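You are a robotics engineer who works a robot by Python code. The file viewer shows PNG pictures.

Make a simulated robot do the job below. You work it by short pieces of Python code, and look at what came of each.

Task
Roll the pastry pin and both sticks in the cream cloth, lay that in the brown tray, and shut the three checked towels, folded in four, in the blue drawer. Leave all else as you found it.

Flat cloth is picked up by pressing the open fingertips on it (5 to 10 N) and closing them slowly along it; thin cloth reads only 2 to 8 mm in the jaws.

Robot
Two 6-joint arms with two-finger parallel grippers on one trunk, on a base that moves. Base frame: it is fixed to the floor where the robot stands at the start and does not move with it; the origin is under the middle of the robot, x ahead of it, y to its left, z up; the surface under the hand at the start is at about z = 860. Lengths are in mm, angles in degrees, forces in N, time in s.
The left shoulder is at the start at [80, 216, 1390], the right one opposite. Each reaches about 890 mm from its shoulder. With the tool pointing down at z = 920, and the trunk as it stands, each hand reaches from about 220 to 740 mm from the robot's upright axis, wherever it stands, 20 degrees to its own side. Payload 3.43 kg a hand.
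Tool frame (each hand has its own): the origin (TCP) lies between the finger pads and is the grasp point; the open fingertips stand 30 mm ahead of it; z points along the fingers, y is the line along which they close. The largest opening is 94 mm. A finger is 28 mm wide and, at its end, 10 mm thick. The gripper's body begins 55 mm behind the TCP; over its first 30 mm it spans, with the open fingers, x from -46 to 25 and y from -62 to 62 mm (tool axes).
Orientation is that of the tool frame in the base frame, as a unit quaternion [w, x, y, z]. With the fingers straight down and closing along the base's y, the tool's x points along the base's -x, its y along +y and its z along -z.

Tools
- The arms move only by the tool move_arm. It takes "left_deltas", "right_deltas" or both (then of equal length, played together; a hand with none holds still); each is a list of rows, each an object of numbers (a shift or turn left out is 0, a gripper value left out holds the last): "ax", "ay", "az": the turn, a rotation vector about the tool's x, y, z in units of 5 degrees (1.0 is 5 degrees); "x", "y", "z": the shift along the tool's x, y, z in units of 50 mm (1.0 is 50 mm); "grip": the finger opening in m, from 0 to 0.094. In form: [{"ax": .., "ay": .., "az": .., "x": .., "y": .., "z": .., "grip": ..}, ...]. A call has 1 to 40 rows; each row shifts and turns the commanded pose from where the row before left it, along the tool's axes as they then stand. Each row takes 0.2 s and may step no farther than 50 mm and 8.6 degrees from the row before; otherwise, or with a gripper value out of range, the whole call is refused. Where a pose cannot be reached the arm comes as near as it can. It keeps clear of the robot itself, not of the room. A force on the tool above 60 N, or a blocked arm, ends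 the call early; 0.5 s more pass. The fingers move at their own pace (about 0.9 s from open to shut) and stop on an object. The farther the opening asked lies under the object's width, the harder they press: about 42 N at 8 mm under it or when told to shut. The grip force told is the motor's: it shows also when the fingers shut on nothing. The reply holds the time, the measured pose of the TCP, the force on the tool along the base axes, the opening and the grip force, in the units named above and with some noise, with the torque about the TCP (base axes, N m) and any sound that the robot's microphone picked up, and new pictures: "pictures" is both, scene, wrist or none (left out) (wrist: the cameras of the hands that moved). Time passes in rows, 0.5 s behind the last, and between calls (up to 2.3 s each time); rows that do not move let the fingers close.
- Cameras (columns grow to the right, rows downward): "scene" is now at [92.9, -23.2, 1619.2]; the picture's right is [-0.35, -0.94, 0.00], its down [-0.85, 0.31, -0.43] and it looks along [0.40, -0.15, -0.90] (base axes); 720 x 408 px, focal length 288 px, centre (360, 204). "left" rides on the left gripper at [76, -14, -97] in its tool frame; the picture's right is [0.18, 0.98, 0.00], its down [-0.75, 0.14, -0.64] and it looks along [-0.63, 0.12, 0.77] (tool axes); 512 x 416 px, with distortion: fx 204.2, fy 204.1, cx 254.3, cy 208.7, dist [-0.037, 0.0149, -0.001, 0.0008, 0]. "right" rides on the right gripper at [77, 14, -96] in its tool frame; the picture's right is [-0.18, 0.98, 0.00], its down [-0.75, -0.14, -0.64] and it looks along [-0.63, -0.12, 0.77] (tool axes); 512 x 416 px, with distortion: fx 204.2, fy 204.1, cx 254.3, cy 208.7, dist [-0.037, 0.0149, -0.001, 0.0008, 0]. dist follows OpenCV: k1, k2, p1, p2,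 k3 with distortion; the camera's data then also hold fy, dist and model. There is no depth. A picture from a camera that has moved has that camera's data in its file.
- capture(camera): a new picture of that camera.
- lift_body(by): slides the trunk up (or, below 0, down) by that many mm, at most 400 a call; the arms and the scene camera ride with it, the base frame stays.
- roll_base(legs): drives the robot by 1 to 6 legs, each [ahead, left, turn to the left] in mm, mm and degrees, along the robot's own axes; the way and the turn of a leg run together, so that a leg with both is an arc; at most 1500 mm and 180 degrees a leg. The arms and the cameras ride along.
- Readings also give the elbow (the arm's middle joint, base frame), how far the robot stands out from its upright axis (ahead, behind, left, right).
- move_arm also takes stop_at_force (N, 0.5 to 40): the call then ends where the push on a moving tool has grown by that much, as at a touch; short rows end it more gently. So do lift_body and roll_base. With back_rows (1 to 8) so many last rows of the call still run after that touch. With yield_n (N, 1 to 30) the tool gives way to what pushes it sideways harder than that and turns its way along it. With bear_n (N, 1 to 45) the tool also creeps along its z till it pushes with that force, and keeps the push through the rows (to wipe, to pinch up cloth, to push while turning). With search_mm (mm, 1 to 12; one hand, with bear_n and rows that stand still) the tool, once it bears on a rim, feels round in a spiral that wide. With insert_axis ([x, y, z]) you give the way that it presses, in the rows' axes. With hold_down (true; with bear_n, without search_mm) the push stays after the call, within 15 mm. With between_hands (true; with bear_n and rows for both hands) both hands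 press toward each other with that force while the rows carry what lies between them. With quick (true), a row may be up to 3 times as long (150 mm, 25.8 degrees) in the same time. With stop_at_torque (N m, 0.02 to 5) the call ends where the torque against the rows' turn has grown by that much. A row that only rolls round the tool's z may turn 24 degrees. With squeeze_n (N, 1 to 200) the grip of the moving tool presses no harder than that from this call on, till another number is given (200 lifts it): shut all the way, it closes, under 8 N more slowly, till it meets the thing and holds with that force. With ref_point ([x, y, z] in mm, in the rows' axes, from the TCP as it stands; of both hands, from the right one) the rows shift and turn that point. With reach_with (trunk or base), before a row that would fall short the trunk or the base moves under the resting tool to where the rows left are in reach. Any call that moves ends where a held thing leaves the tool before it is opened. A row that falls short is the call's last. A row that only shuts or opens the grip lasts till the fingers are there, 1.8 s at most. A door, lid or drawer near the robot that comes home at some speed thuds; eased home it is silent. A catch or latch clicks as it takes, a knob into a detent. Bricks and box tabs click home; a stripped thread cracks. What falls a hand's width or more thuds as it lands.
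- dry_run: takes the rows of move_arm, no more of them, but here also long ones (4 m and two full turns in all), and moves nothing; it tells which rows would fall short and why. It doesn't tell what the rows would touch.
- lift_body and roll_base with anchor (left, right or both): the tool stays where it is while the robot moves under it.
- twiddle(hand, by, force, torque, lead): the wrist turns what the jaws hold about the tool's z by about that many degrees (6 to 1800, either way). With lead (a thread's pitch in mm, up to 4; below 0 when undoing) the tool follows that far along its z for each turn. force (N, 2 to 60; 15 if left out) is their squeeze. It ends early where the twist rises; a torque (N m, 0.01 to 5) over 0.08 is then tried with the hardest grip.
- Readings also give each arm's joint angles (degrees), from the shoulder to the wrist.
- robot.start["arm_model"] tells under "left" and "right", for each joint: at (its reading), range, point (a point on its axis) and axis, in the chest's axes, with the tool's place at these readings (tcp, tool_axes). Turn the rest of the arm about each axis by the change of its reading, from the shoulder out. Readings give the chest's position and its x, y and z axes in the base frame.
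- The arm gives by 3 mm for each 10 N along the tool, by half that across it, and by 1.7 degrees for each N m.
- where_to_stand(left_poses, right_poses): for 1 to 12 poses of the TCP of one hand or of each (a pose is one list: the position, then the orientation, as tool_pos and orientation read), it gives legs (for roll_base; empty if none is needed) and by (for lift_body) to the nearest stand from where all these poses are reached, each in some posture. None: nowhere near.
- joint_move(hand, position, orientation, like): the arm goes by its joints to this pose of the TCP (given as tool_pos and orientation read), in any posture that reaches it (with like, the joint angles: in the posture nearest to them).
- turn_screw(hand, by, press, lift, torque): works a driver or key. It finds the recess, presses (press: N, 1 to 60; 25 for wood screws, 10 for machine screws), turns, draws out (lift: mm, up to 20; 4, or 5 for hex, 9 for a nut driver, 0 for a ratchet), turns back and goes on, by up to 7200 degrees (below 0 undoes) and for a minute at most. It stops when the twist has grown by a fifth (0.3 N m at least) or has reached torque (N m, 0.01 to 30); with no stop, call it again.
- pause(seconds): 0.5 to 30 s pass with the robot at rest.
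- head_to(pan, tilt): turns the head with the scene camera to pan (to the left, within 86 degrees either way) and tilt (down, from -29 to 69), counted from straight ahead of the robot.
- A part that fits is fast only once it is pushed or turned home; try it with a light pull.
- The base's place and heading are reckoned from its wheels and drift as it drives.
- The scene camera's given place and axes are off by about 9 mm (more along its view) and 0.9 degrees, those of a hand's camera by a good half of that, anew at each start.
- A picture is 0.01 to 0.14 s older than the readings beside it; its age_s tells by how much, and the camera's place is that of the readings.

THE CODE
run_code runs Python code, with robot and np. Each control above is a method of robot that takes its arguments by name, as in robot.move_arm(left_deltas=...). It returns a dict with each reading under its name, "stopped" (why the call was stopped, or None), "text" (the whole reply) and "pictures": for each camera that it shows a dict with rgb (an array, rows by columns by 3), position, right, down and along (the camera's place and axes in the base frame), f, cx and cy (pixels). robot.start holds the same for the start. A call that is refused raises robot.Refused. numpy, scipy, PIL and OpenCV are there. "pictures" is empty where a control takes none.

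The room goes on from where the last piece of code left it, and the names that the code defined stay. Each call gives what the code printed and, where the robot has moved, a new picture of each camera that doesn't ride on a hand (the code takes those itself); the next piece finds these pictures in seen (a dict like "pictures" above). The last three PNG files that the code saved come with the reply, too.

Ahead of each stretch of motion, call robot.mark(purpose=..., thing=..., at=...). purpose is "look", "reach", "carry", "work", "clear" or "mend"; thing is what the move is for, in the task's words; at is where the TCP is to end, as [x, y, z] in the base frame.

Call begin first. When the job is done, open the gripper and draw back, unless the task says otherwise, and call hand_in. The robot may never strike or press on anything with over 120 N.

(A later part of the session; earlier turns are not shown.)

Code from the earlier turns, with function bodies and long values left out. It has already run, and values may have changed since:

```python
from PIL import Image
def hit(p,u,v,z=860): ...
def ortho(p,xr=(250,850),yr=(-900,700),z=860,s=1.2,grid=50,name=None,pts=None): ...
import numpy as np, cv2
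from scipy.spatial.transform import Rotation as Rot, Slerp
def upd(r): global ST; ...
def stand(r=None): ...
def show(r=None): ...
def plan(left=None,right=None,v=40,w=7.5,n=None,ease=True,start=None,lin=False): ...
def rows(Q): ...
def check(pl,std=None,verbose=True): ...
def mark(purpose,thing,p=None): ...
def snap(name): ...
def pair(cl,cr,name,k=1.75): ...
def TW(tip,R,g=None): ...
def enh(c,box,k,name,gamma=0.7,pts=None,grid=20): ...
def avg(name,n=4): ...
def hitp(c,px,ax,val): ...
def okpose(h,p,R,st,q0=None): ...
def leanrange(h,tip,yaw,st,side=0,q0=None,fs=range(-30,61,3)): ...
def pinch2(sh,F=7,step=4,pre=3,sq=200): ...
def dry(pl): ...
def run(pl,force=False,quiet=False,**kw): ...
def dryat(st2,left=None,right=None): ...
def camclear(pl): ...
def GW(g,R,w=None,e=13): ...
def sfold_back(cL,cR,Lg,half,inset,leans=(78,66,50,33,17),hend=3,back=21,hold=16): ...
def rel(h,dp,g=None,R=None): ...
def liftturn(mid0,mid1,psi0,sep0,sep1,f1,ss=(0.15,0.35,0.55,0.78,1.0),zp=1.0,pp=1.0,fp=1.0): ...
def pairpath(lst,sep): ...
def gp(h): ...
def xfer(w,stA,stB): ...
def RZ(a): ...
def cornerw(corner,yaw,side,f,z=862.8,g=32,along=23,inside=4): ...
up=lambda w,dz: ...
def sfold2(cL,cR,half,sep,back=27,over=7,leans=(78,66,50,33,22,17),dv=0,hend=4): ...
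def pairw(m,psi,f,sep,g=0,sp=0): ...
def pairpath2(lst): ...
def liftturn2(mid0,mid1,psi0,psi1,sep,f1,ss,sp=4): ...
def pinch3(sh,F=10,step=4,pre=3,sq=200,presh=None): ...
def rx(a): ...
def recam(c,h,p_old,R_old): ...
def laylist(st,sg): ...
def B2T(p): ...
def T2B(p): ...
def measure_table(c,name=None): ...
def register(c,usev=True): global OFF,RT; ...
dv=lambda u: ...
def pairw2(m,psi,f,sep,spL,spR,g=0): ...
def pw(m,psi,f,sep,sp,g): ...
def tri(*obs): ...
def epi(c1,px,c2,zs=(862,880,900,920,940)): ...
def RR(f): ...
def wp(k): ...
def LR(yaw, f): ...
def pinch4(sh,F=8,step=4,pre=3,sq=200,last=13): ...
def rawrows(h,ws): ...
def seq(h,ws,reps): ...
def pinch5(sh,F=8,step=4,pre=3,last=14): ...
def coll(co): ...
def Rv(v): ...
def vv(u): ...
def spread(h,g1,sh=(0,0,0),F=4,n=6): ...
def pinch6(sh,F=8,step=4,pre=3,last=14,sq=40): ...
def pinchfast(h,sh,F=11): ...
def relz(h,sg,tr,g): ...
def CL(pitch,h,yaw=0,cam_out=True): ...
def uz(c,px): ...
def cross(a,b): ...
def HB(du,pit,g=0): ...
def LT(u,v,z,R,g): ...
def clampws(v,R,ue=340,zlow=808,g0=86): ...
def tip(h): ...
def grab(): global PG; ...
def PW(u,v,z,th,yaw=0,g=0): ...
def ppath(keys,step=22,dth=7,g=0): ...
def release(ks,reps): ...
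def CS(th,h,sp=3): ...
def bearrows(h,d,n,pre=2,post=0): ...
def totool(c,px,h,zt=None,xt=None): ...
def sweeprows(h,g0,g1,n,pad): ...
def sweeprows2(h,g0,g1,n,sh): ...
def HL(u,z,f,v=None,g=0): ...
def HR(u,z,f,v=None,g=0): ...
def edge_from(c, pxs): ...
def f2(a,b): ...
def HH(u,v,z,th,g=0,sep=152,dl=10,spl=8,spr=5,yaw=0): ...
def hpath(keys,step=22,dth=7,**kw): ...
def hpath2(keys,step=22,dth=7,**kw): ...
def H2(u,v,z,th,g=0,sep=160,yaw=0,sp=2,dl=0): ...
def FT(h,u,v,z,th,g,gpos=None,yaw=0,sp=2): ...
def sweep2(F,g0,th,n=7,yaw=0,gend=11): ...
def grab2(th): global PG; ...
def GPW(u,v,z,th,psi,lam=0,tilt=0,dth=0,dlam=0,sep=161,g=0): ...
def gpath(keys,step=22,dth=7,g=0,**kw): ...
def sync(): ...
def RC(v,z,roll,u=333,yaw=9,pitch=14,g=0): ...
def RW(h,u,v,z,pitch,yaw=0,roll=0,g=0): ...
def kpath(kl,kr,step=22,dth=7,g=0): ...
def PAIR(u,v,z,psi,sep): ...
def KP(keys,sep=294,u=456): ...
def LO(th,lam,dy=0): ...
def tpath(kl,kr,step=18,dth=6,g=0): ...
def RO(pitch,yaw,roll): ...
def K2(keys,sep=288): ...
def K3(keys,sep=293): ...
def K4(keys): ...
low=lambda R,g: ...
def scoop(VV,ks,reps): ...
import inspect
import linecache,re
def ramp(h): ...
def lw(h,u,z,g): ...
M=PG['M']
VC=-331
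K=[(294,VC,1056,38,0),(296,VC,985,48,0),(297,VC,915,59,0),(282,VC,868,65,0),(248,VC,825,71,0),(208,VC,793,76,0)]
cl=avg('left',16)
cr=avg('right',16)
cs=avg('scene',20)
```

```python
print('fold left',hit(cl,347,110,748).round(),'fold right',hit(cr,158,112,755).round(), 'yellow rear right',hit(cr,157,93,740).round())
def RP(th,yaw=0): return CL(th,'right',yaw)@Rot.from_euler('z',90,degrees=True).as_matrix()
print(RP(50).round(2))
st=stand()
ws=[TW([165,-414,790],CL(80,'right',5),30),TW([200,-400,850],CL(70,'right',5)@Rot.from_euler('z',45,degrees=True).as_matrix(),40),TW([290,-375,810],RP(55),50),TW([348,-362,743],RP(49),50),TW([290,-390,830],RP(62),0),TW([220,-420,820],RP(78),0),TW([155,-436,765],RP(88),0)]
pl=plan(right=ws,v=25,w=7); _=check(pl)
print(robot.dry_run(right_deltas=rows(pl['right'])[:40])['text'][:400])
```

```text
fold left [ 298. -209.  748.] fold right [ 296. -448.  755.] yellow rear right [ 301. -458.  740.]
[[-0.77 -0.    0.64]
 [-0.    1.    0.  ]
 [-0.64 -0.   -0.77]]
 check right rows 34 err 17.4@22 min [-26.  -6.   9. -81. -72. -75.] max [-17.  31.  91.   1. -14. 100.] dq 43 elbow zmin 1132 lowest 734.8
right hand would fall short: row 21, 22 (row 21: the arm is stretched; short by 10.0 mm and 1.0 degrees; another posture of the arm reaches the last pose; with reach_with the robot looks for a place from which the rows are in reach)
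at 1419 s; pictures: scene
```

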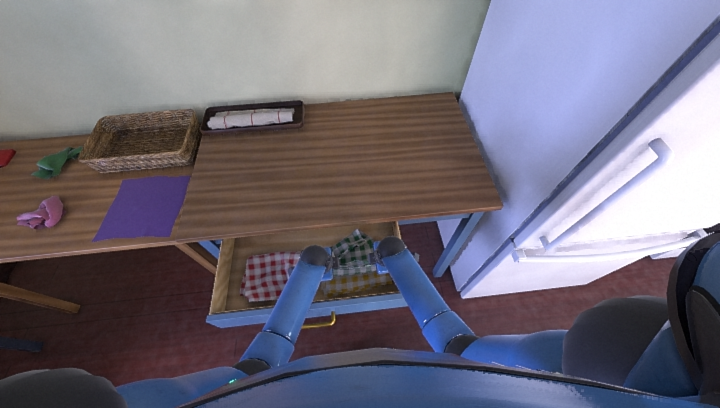

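```python
mark('carry','green checked towel',[158,VC,791])
K=[(208,VC,793,76,0),(186,VC,775,79,0),(163,VC,762,82,0)]
r=run(ppath(K,step=10,dth=3),quiet=True)
mark('mend','green checked towel',[165,-420,850])
ks=[(160,VC,761,83,0,0),(157,VC,761,83,0,28),(157,VC,761,83,0,28),(155,VC,785,81,0,32),(168,VC,822,76,0,38)]
pl=release(ks,[1,1,2,2,2]); 
r=run({'right':pl['right']})
cl=avg('left',12); cr=avg('right',12); cs=avg('scene',16); pair(cl,cr,'p.png')
_=ortho(cs,(80,400),(-520,-160),z=748,s=3,grid=20,name='a.png')
```

```text
check right rows 8 err 0.0@1 min [-20.  -8.  72.   0. -67. -74.] max [-19.  -1.  89.   3. -62. -72.] dq 5 elbow zmin 1132 lowest 756.4
left p [ 158.8 -245.6  792.7] z [ 0.12 -0.09 -0.99] y [ 0.99 -0.02  0.13] w 3.6 gf 41.8 F [ 2.4 -0.1 -1. ] q [-22   0  71   2 -62 -70]
right p [ 160.8 -417.1  850.3] z [ 0.24  0.09 -0.97] y [-0.97 -0.02 -0.24] w 38.4 gf 0.1 F [-0.6  2.  -3.1] q [-20  -8  89   0 -67 -72]
stand [-246.9 -318.9   -0.  1496.5] t 1423.1 stopped None ["right joints allow a turn about the tool's z of: [240.0, -100.0]"]
at 1423 s; pictures: scene, p.png, a.png
```

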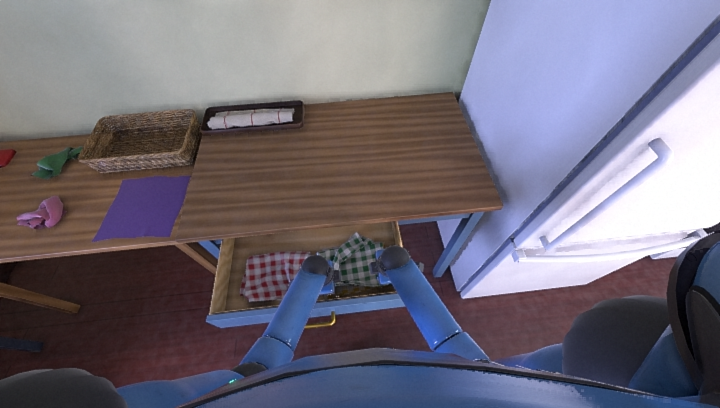

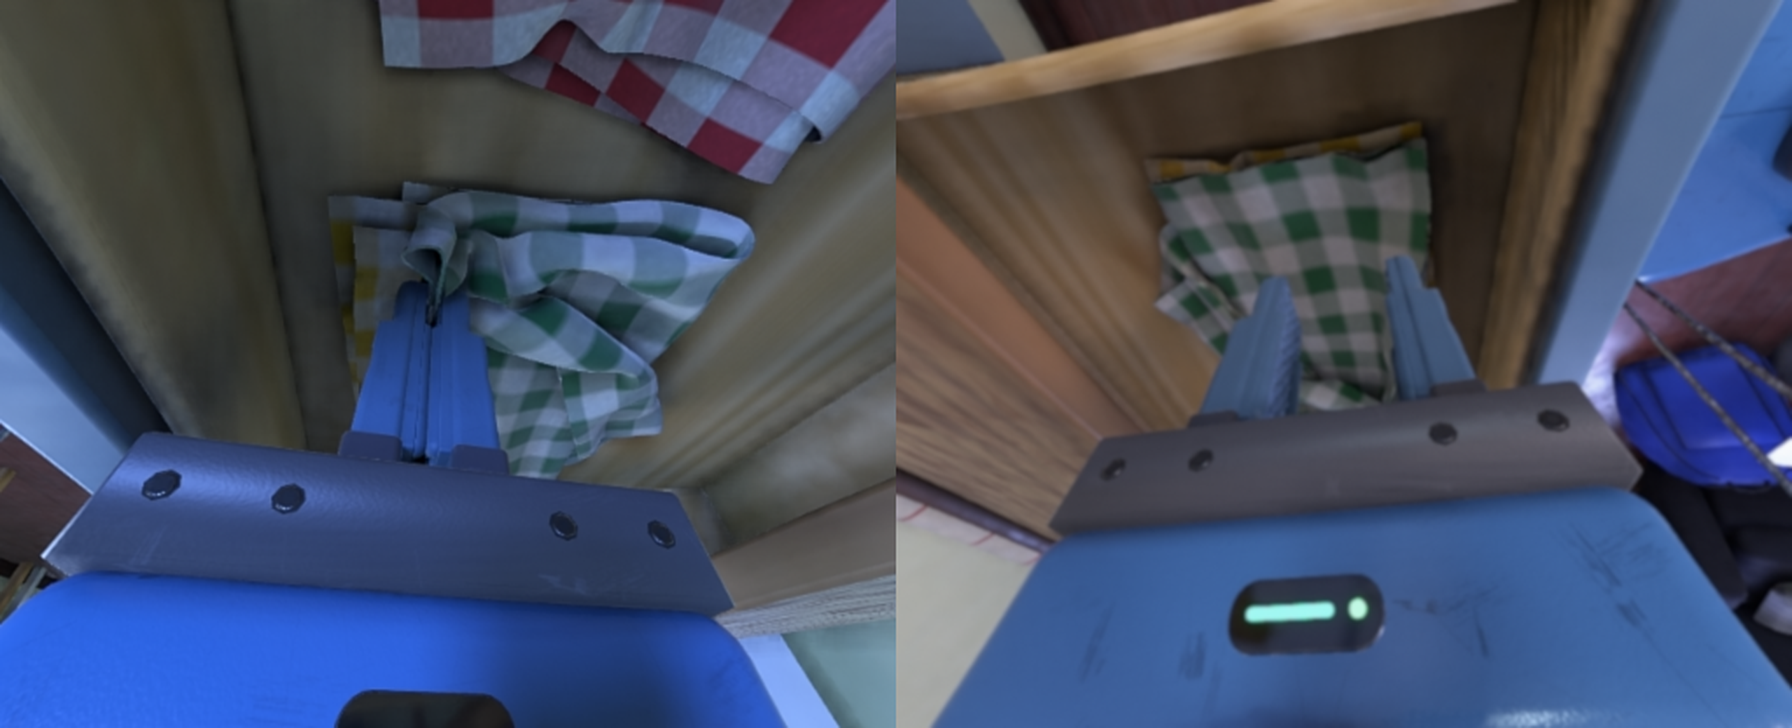

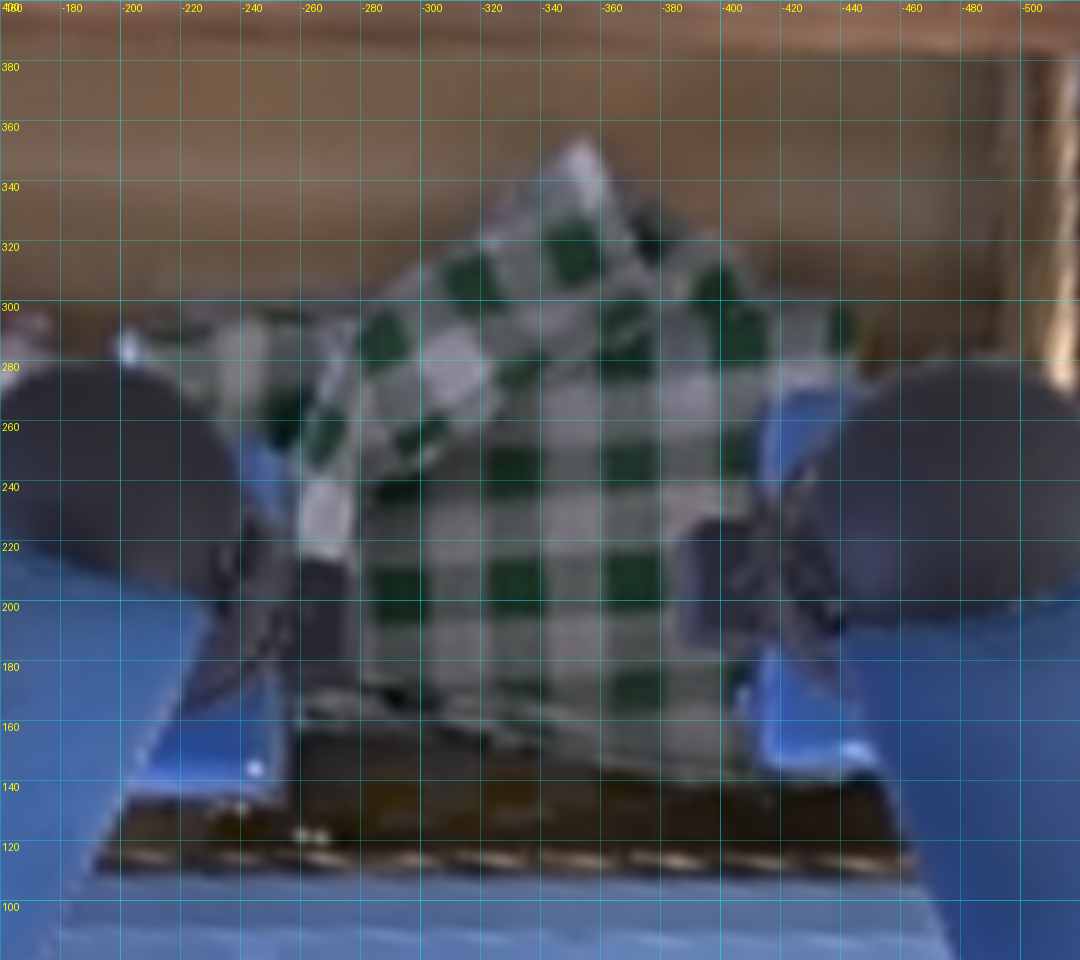

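```python
_=enh(cl,(255,140,400,285),6,'a.png',0.7,grid=10); _=enh(cr,(135,60,320,240),5.5,'b.png',0.6,grid=10); _=enh(cs,(315,215,400,295),12,'c.png',0.6,grid=10)
print(tri((cl,(378,248)),(cr,(147.5,174)),(cs,(356.7,233))))
print('yellow rear right',hit(cr,143,91,740).round(),'front right',hit(cr,300,70,738).round(),'front left',hit(cl,188,112,735).round(),hit(cl,231,104,733).round())
st=stand()
ws=[TW([200,-400,850],CL(70,'right',5)@Rot.from_euler('z',45,degrees=True).as_matrix(),40),TW([280,-370,805],RP(55),50),TW([340,-356,743],RP(50),50),TW([290,-390,830],RP(62),0),TW([220,-420,820],RP(78),0),TW([155,-436,765],RP(88),0)]
Q=plan(right=ws,v=25,w=7)['right']
for z in (1440,1400,1360): print(z,dryat((st[0],st[1],st[2],z),right=Q[1:]))
```

```text
(array([ 351.3, -355.7,  748. ]), [1.0, 0.9, 1.3])
yellow rear right [ 299. -456.  740.] front right [ 141. -456.  738.] front left [ 124. -219.  735.] [ 151. -211.  733.]
1440 every row is in reach
1400 every row is in reach
1360 every row is in reach
at 1423 s; pictures: scene, a.png, b.png, c.png
```

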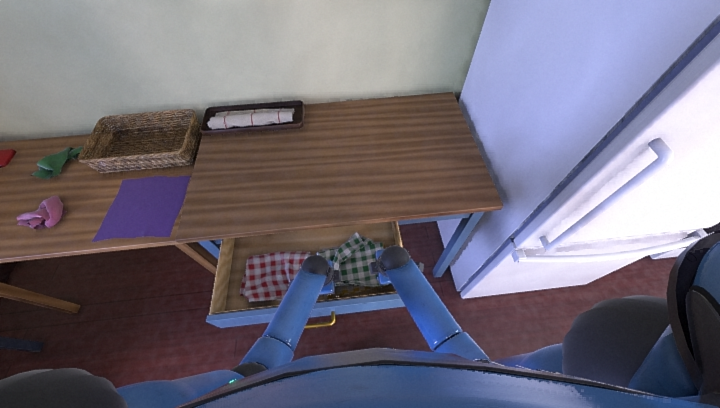

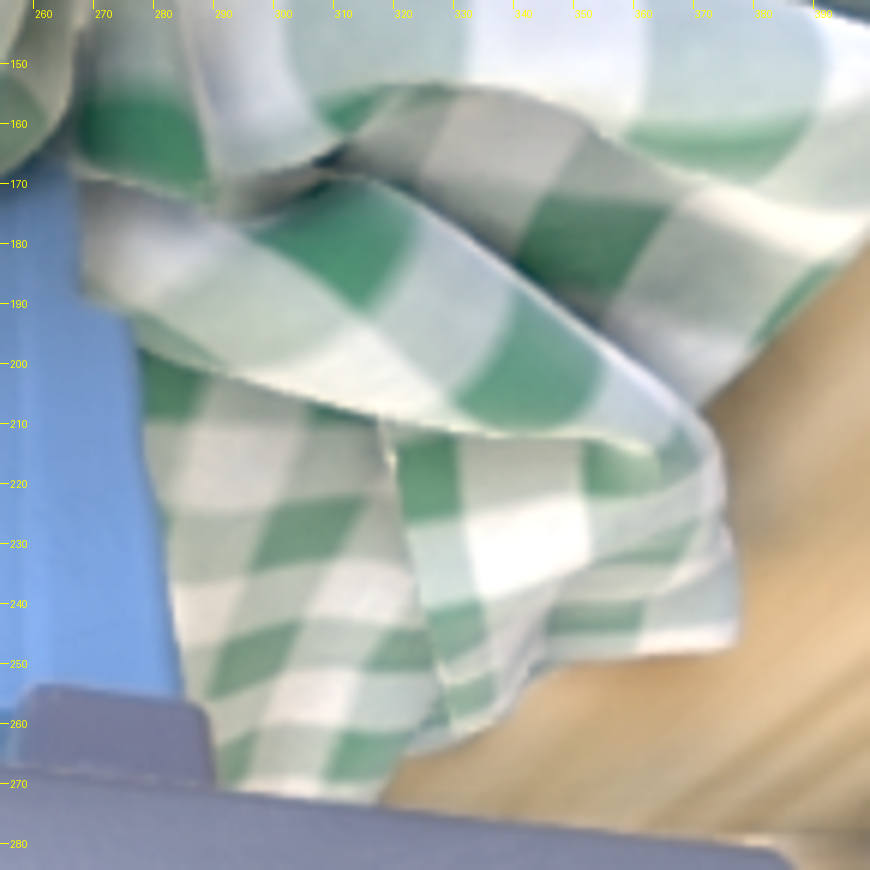

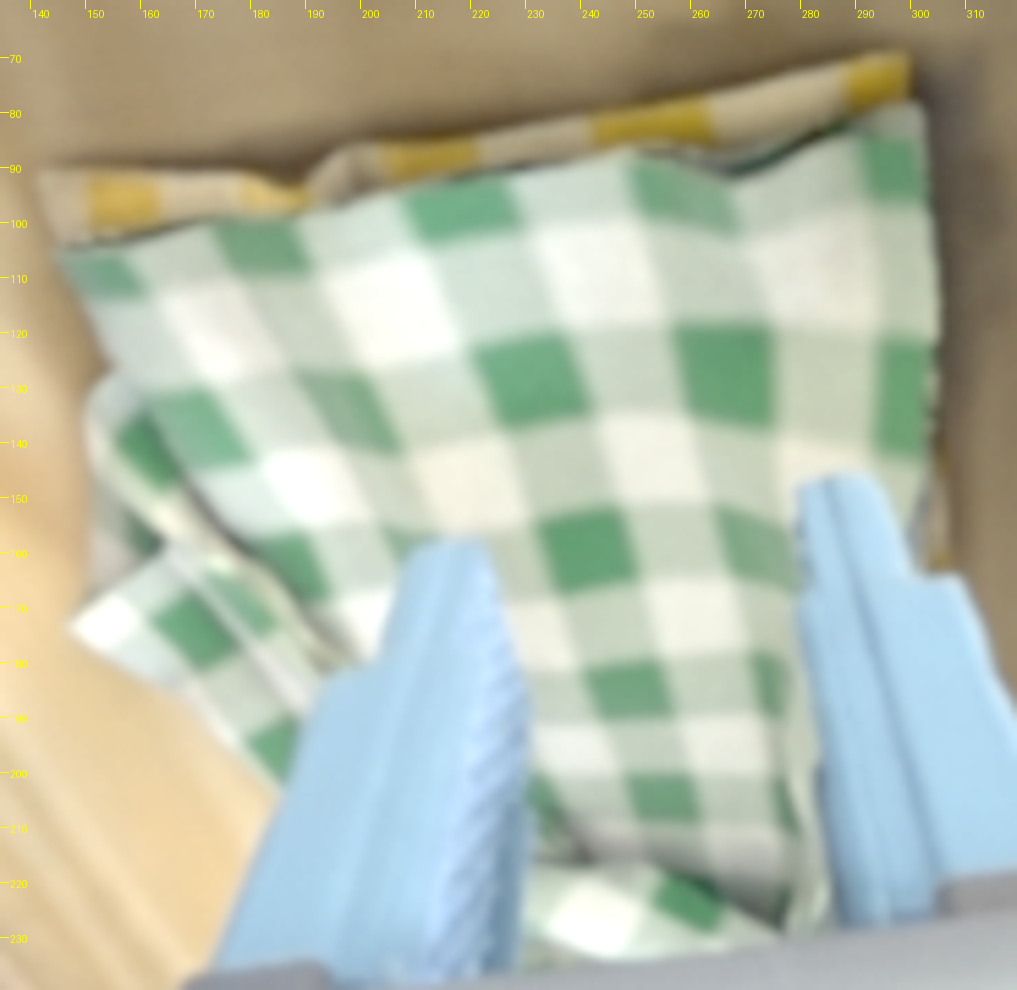

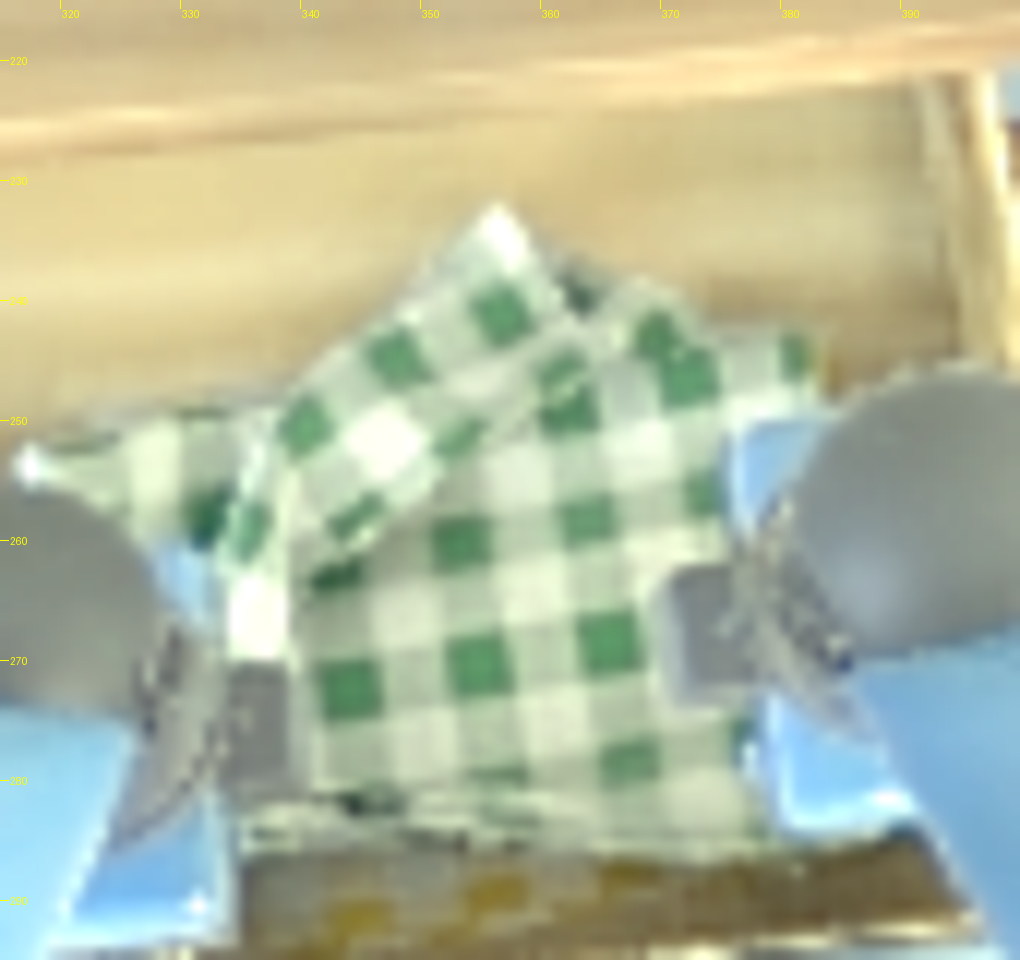

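```python
for n,a,b,c in (('corner',(329,260),(165,159),(364,242.5)),('hem bend',(318,209),None,(339.5,263)),('hem mid',(323.5,236),(190,186),(353,252)),('ridge end',(322,265),(152,131),(369,239))):
    ob=[(cl,a)]+([(cr,b)] if b else [])+[(cs,c)]
    print(n,tri(*ob), tri((cl,a),(cs,c)))
for z in (745,760):
    pass
_=ortho(cl,(200,380),(-440,-230),z=755,s=5,grid=10,name='a.png'); _=ortho(cr,(200,380),(-440,-230),z=755,s=5,grid=10,name='b.png'); _=ortho(cs,(200,380),(-440,-230),z=755,s=5,grid=10,name='c.png')
for f in 'abc':
    im=np.array(Image.open(f+'.png').convert('RGB')).astype(float); Image.fromarray((np.clip(im/np.percentile(im,98),0,1)**0.7*255).astype(np.uint8)).save(f+'.png')
```

```text
corner (array([ 301.5, -381.7,  751.2]), [7.3, 3.3, 5.7]) (array([ 299.2, -379.8,  751.8]), [6.3, 6.3])
hem bend (array([ 234.2, -280.9,  756.4]), [1.0, 1.0]) (array([ 234.2, -280.9,  756.4]), [1.0, 1.0])
hem mid (array([ 277.1, -337.6,  747.1]), [9.2, 11.5, 5.1]) (array([ 270.8, -334.4,  746.4]), [4.4, 4.4])
ridge end (array([ 311.7, -409.1,  741.7]), [11.8, 5.6, 14.2]) (array([ 306.6, -402.1,  748.2]), [12.0, 12.0])
at 1423 s; pictures: a.png, b.png, c.png
```

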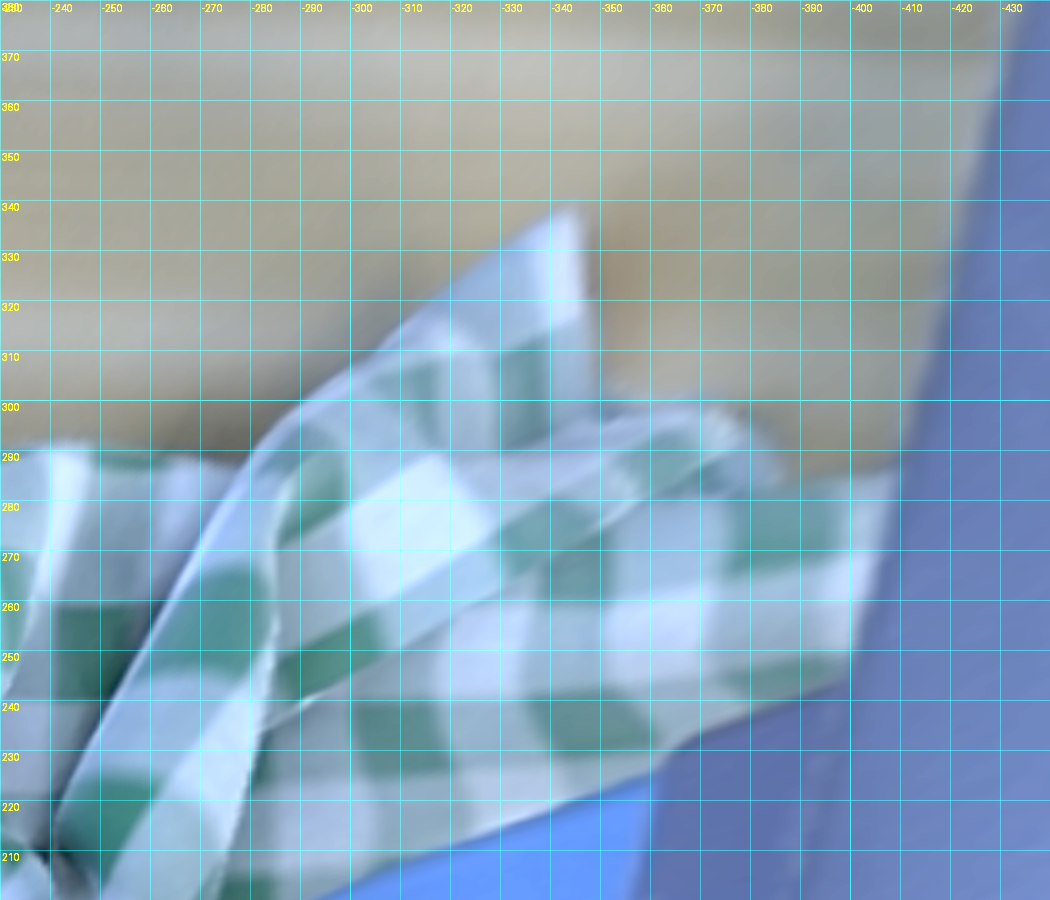

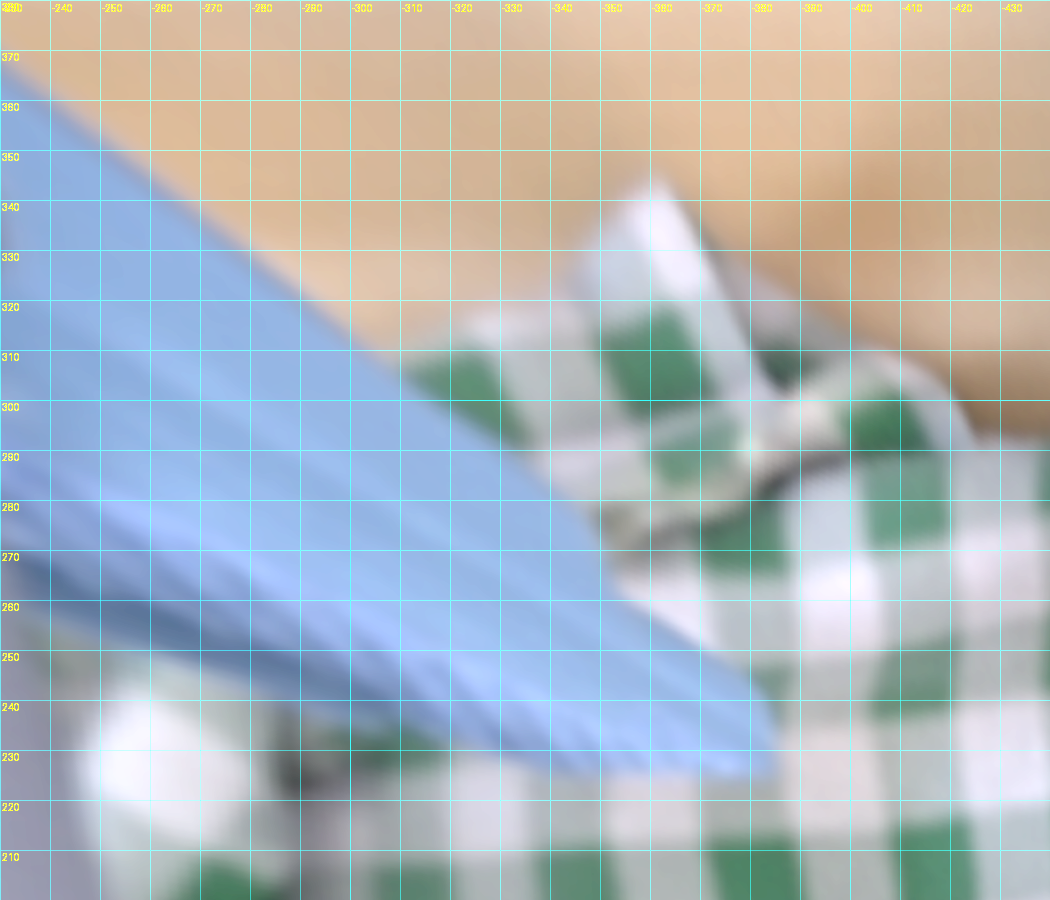

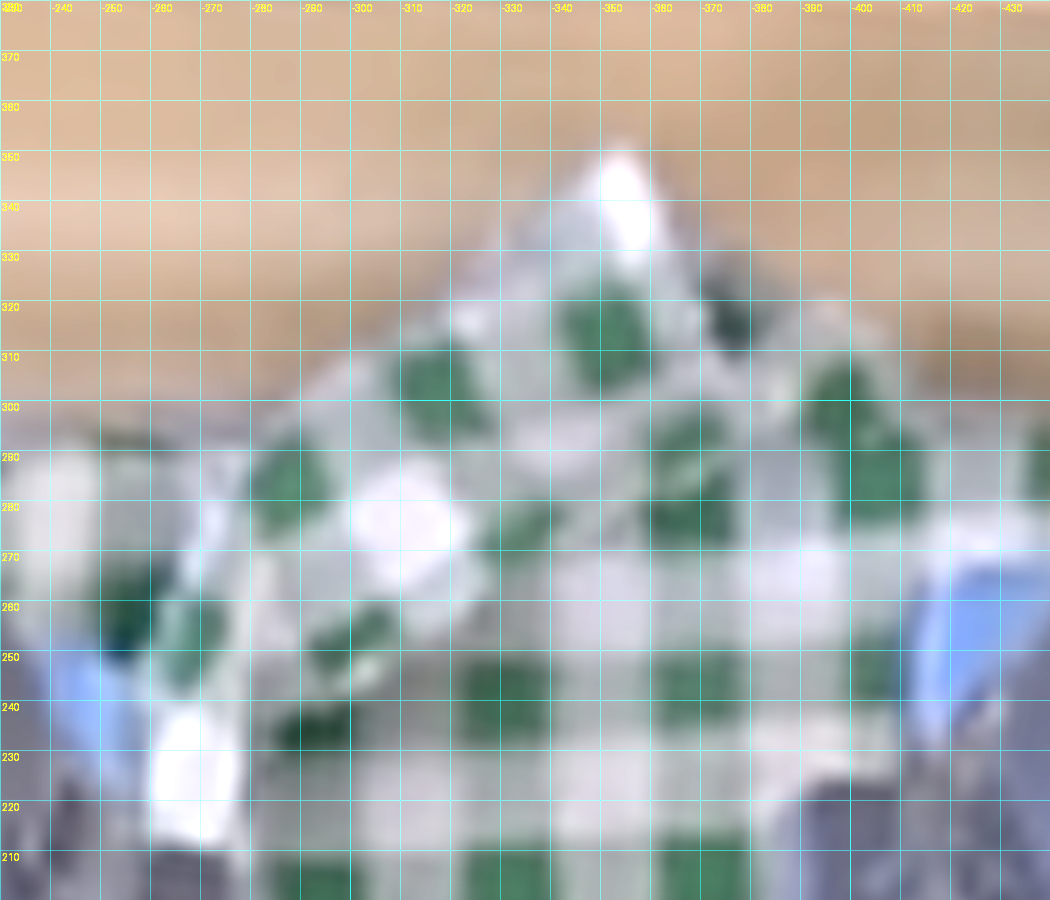

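```python
mark('mend','green checked towel',[272,-368,832])
upd(robot.lift_body(by=-90,anchor='both')); sync(); show()
ws=[TW([215,-405,828],CL(70,'right',5)@Rot.from_euler('z',45,degrees=True).as_matrix(),42),TW([288,-366,806],RP(58,5),46)]
r=run(plan(right=ws,v=20,w=7))
cl=avg('left',12); cr=avg('right',20); cs=avg('scene',16); pair(cl,cr,'p.png')
_=ortho(cr,(200,380),(-460,-250),z=752,s=5,grid=10,name='b.png')
im=np.array(Image.open('b.png').convert('RGB')).astype(float); Image.fromarray((np.clip(im/np.percentile(im,98),0,1)**0.7*255).astype(np.uint8)).save('b.png')
```

```text
left p [ 158.9 -245.3  792.8] z [ 0.12 -0.09 -0.99] y [ 0.99 -0.02  0.13] w 3.6 gf 42.3 F [ 0.7  1.6 -1.5] q [-22  -5  93   2 -80 -70]
right p [ 161.  -416.7  850.4] z [ 0.24  0.09 -0.97] y [-0.97 -0.02 -0.24] w 38.4 gf 0.0 F [ 0.5  0.  -2.6] q [-20 -10 107   0 -83 -72]
stand [-246.7 -318.9   -0.  1406.2] t 1424.9 stopped None []
 check right rows 15 err 0.1@1 min [-25. -10.  87. -12. -83. -72.] max [-20.   2. 107.  -0. -60.  24.] dq 8 elbow zmin 1042 lowest 799.1
left p [ 159.1 -245.3  792.3] z [ 0.12 -0.09 -0.99] y [ 0.99 -0.02  0.13] w 3.6 gf 42.4 F [ 0.8  1.5 -1.1] q [-22  -4  93   2 -80 -70]
right p [ 272.3 -367.3  832.1] z [ 0.53  0.05 -0.85] y [-0.09  1.    0.  ] w 44.4 gf 0.1 F [-0.9  1.1 -3. ] q [-25   2  88 -12 -60  24]
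stand [-246.7 -318.8   -0.  1406.6] t 1428.4 stopped None ["right joints allow a turn about the tool's z of: [140.0, -190.0]"]
at 1428 s; pictures: scene, p.png, b.png
```

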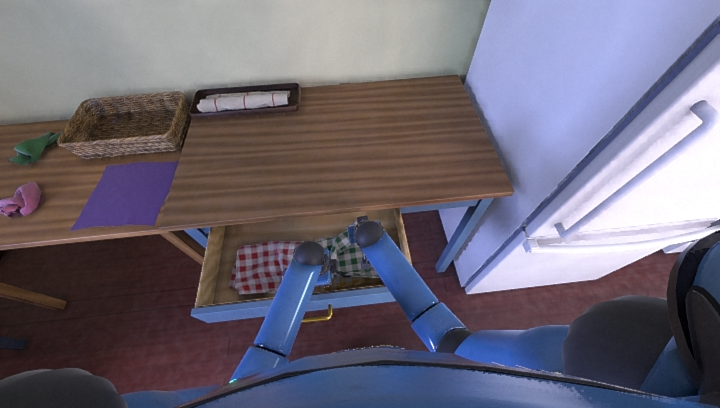

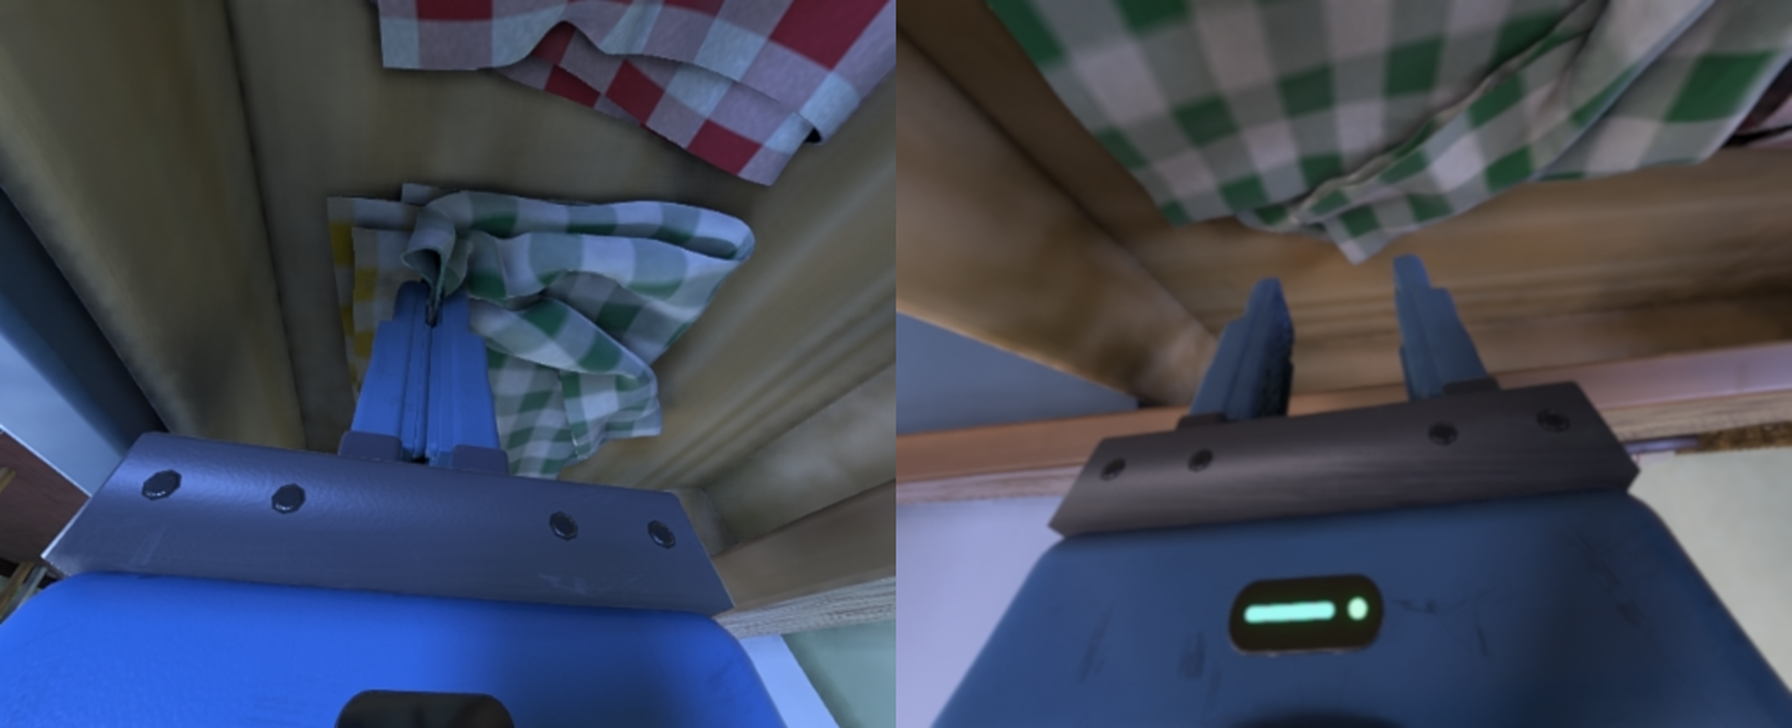

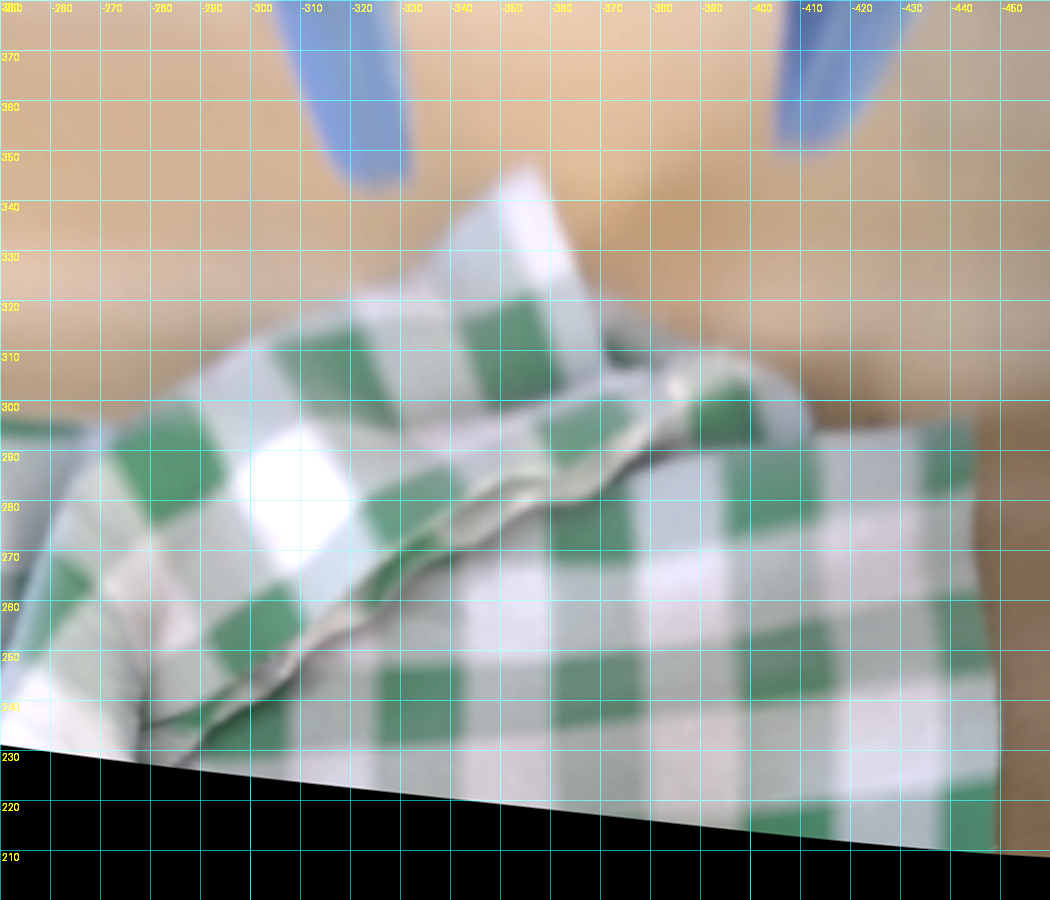

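```python
def rays(*obs):
    A=np.zeros((3,3)); b=np.zeros(3); L=[]
    for c,p in obs:
        o=np.array(c['position'],float); d=np.array(p,float)-o; d/=np.linalg.norm(d); P=np.eye(3)-np.outer(d,d); A+=P; b+=P@o; L.append((o,P))
    x=np.linalg.solve(A,b); return x.round(1),[round(float(np.linalg.norm(P@(x-o))),1) for o,P in L]
print(cl['position'],cr['position'])
for n,a,b in (('apex',(339,-344,755),(347,-355,752)),('green far right',(314,-338,755),(322,-358,752)),('green far left',(309,-329,755),(316,-340,752)),('green1 far right',(309,-317,755),(315,-322,752)),('white near',(262,-309,755),(267,-309,752)),('white far',(289,-317,755),(295,-310,752)),('side edge at green row',(316,-347,755),(325,-364,752)),('hem green far right',(296,-369,755),(302,-374,752)),('hem green near left',(278,-358,755),(285,-361,752)),('hem green2',(281,-344,755),(287,-339,752))):
    print(n,rays((cl,a),(cr,b)))
_=ortho(cl,(240,370),(-420,-290),z=748,s=8,grid=10,name='a.png'); _=ortho(cr,(240,370),(-420,-290),z=748,s=8,grid=10,name='b.png')
for f in 'ab':
    im=np.array(Image.open(f+'.png').convert('RGB')).astype(float); Image.fromarray((np.clip(im/np.percentile(im,98),0,1)**0.8*255).astype(np.uint8)).save(f+'.png')
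```

```text
[ 143.10343319 -163.17174396  873.23728475] [ 157.50507487 -364.22284956  879.20628144]
apex (array([ 351.1, -354.8,  748.4]), [0.7, 0.7])
green far right (array([ 333.6, -357.6,  742.2]), [0.6, 0.6])
green far left (array([ 319.8, -339.4,  748.1]), [0.7, 0.7])
green1 far right (array([ 314.8, -322. ,  751.5]), [0.5, 0.5])
white near (array([ 263.8, -310.4,  754.4]), [0.9, 0.9])
white far (array([ 286.2, -313.2,  758.6]), [1.1, 1.1])
side edge at green row (array([ 332.7, -364. ,  744.8]), [1.0, 1.0])
hem green far right (array([ 300.2, -374. ,  752.7]), [0.7, 0.7])
hem green near left (array([ 281.2, -361.2,  754. ]), [1.3, 1.3])
hem green2 (array([ 279.1, -340.4,  758.1]), [1.2, 1.2])
at 1428 s; pictures: a.png, b.png
```

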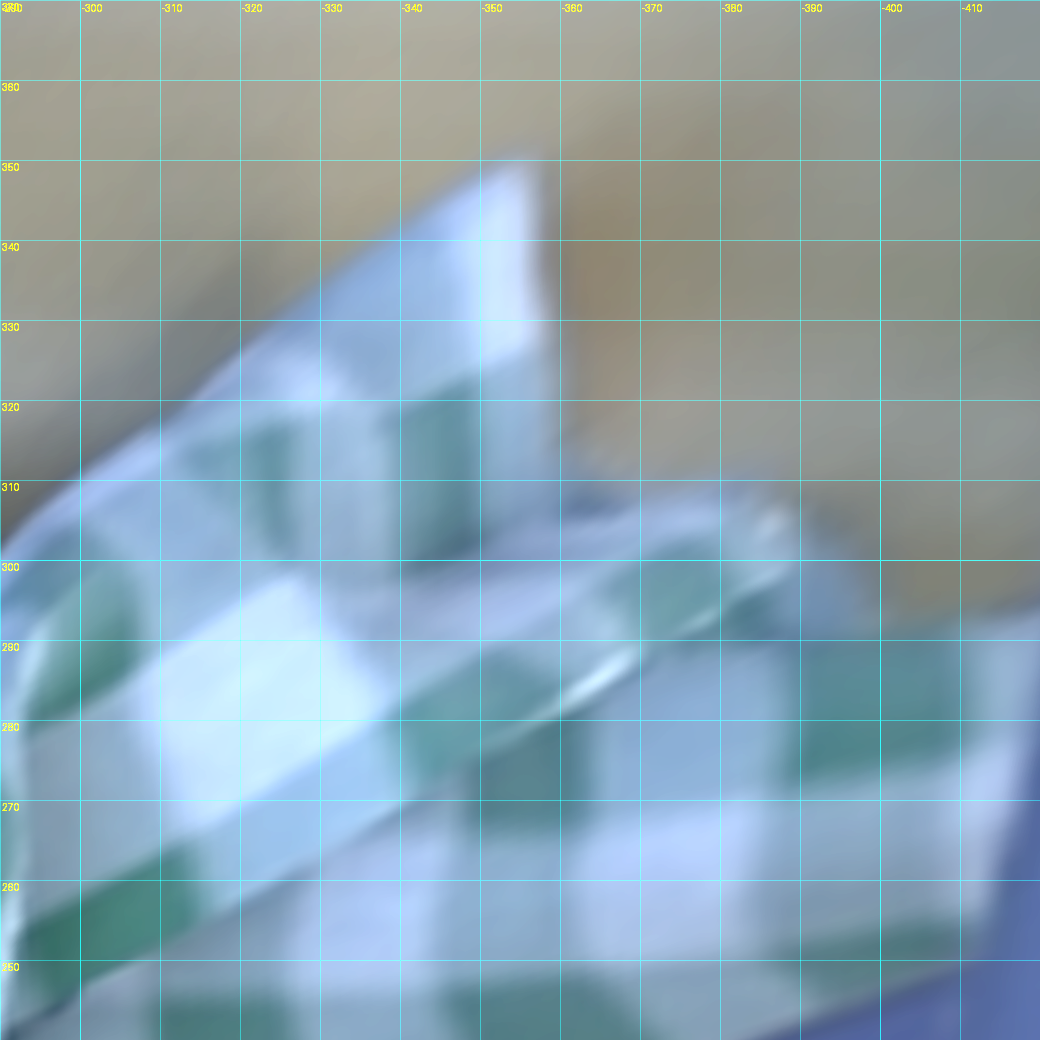

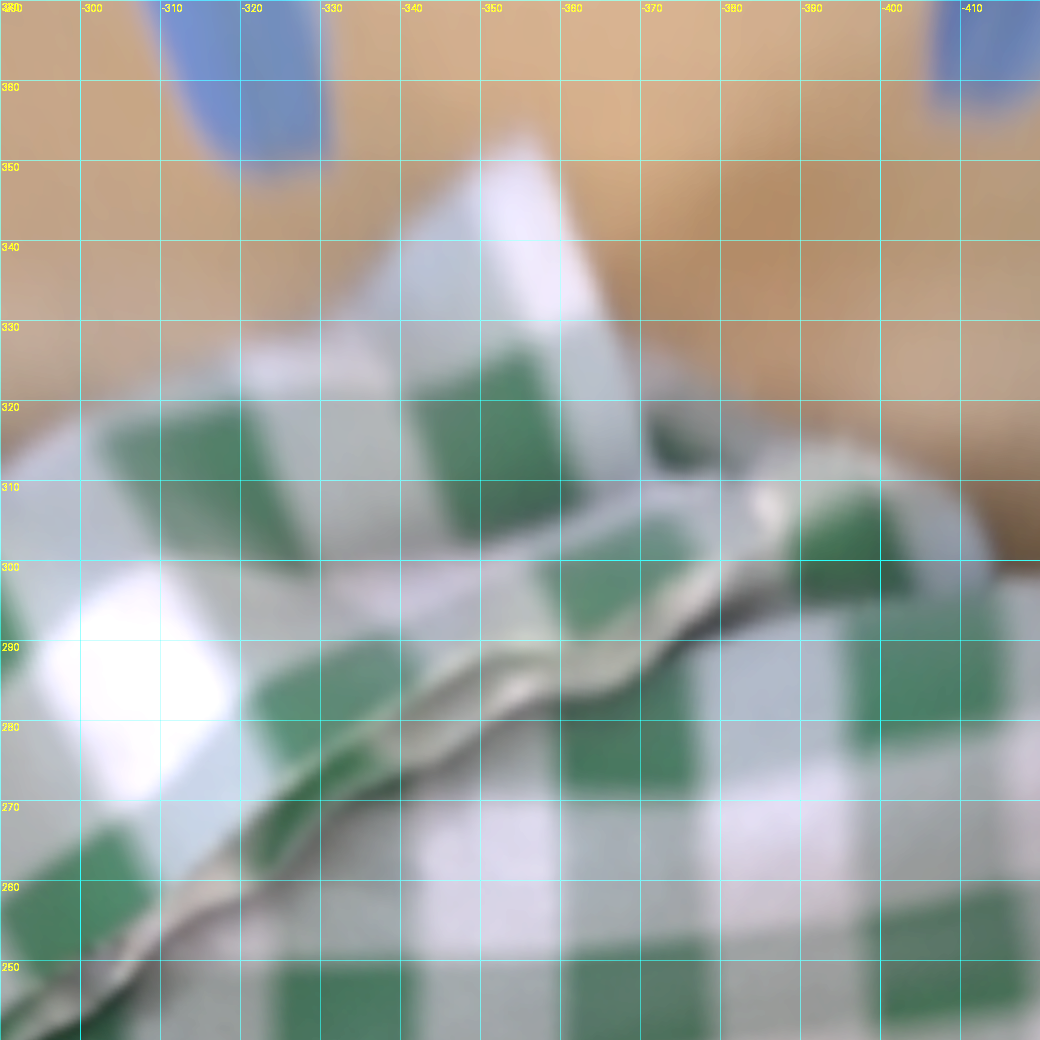

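```python
def LC(u,v,z,th,yaw,g):
    R=RP(th,yaw); return TW(np.array([u,v,z])-14*R[:,0],R,g)   # by the fingers' lowest corner
def bodymax(w):
    p,R=np.array(w[0]),w[1]
    P=np.array([p+R@np.array([x,y,z]) for x in(-46,25) for y in(-62,62) for z in(-55,-85)]); return P[np.argmax(P[:,0])].round(1)
w1=LC(290,-374,770,56,16,36); w2=LC(301,-370,749,55,20,36); print(bodymax(w1),bodymax(w2))
mark('mend','green checked towel',list(np.round(w2[0])))
r=run(plan(right=[w1,w2],v=12,w=4),stop_at_force=8)
cl=avg('left',12); cr=avg('right',16); pair(cl,cr,'p.png')
_=enh(cl,(255,140,400,285),6,'a.png',0.7,grid=10); _=enh(cr,(180,80,330,220),7,'b.png',0.7,grid=10)
```

```text
[ 309.2 -433.   874. ] [ 322.6 -428.1  853. ]
 check right rows 7 err 0.1@7 min [-25.   2.  73. -12. -60.  -1.] max [-19.   5.  88.   1. -44.  23.] dq 5 elbow zmin 1046 lowest 749.6
left p [ 159.  -245.3  792.3] z [ 0.12 -0.09 -0.99] y [ 0.99 -0.02  0.13] w 3.6 gf 42.4 F [ 0.8  1.5 -1.4] q [-22  -4  93   2 -80 -70]
right p [ 296.  -371.9  781.2] z [ 0.54  0.2  -0.82] y [-0.34  0.94  0.  ] w 36.5 gf 0.0 F [ 1.2 -0.2 -2.7] q [-19   5  73   1 -44  -1]
stand [-246.7 -319.    -0.  1406.6] t 1431.3 stopped None ["right joints allow a turn about the tool's z of: [170.0, -170.0]"]
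at 1431 s; pictures: scene, p.png, a.png, b.png
```

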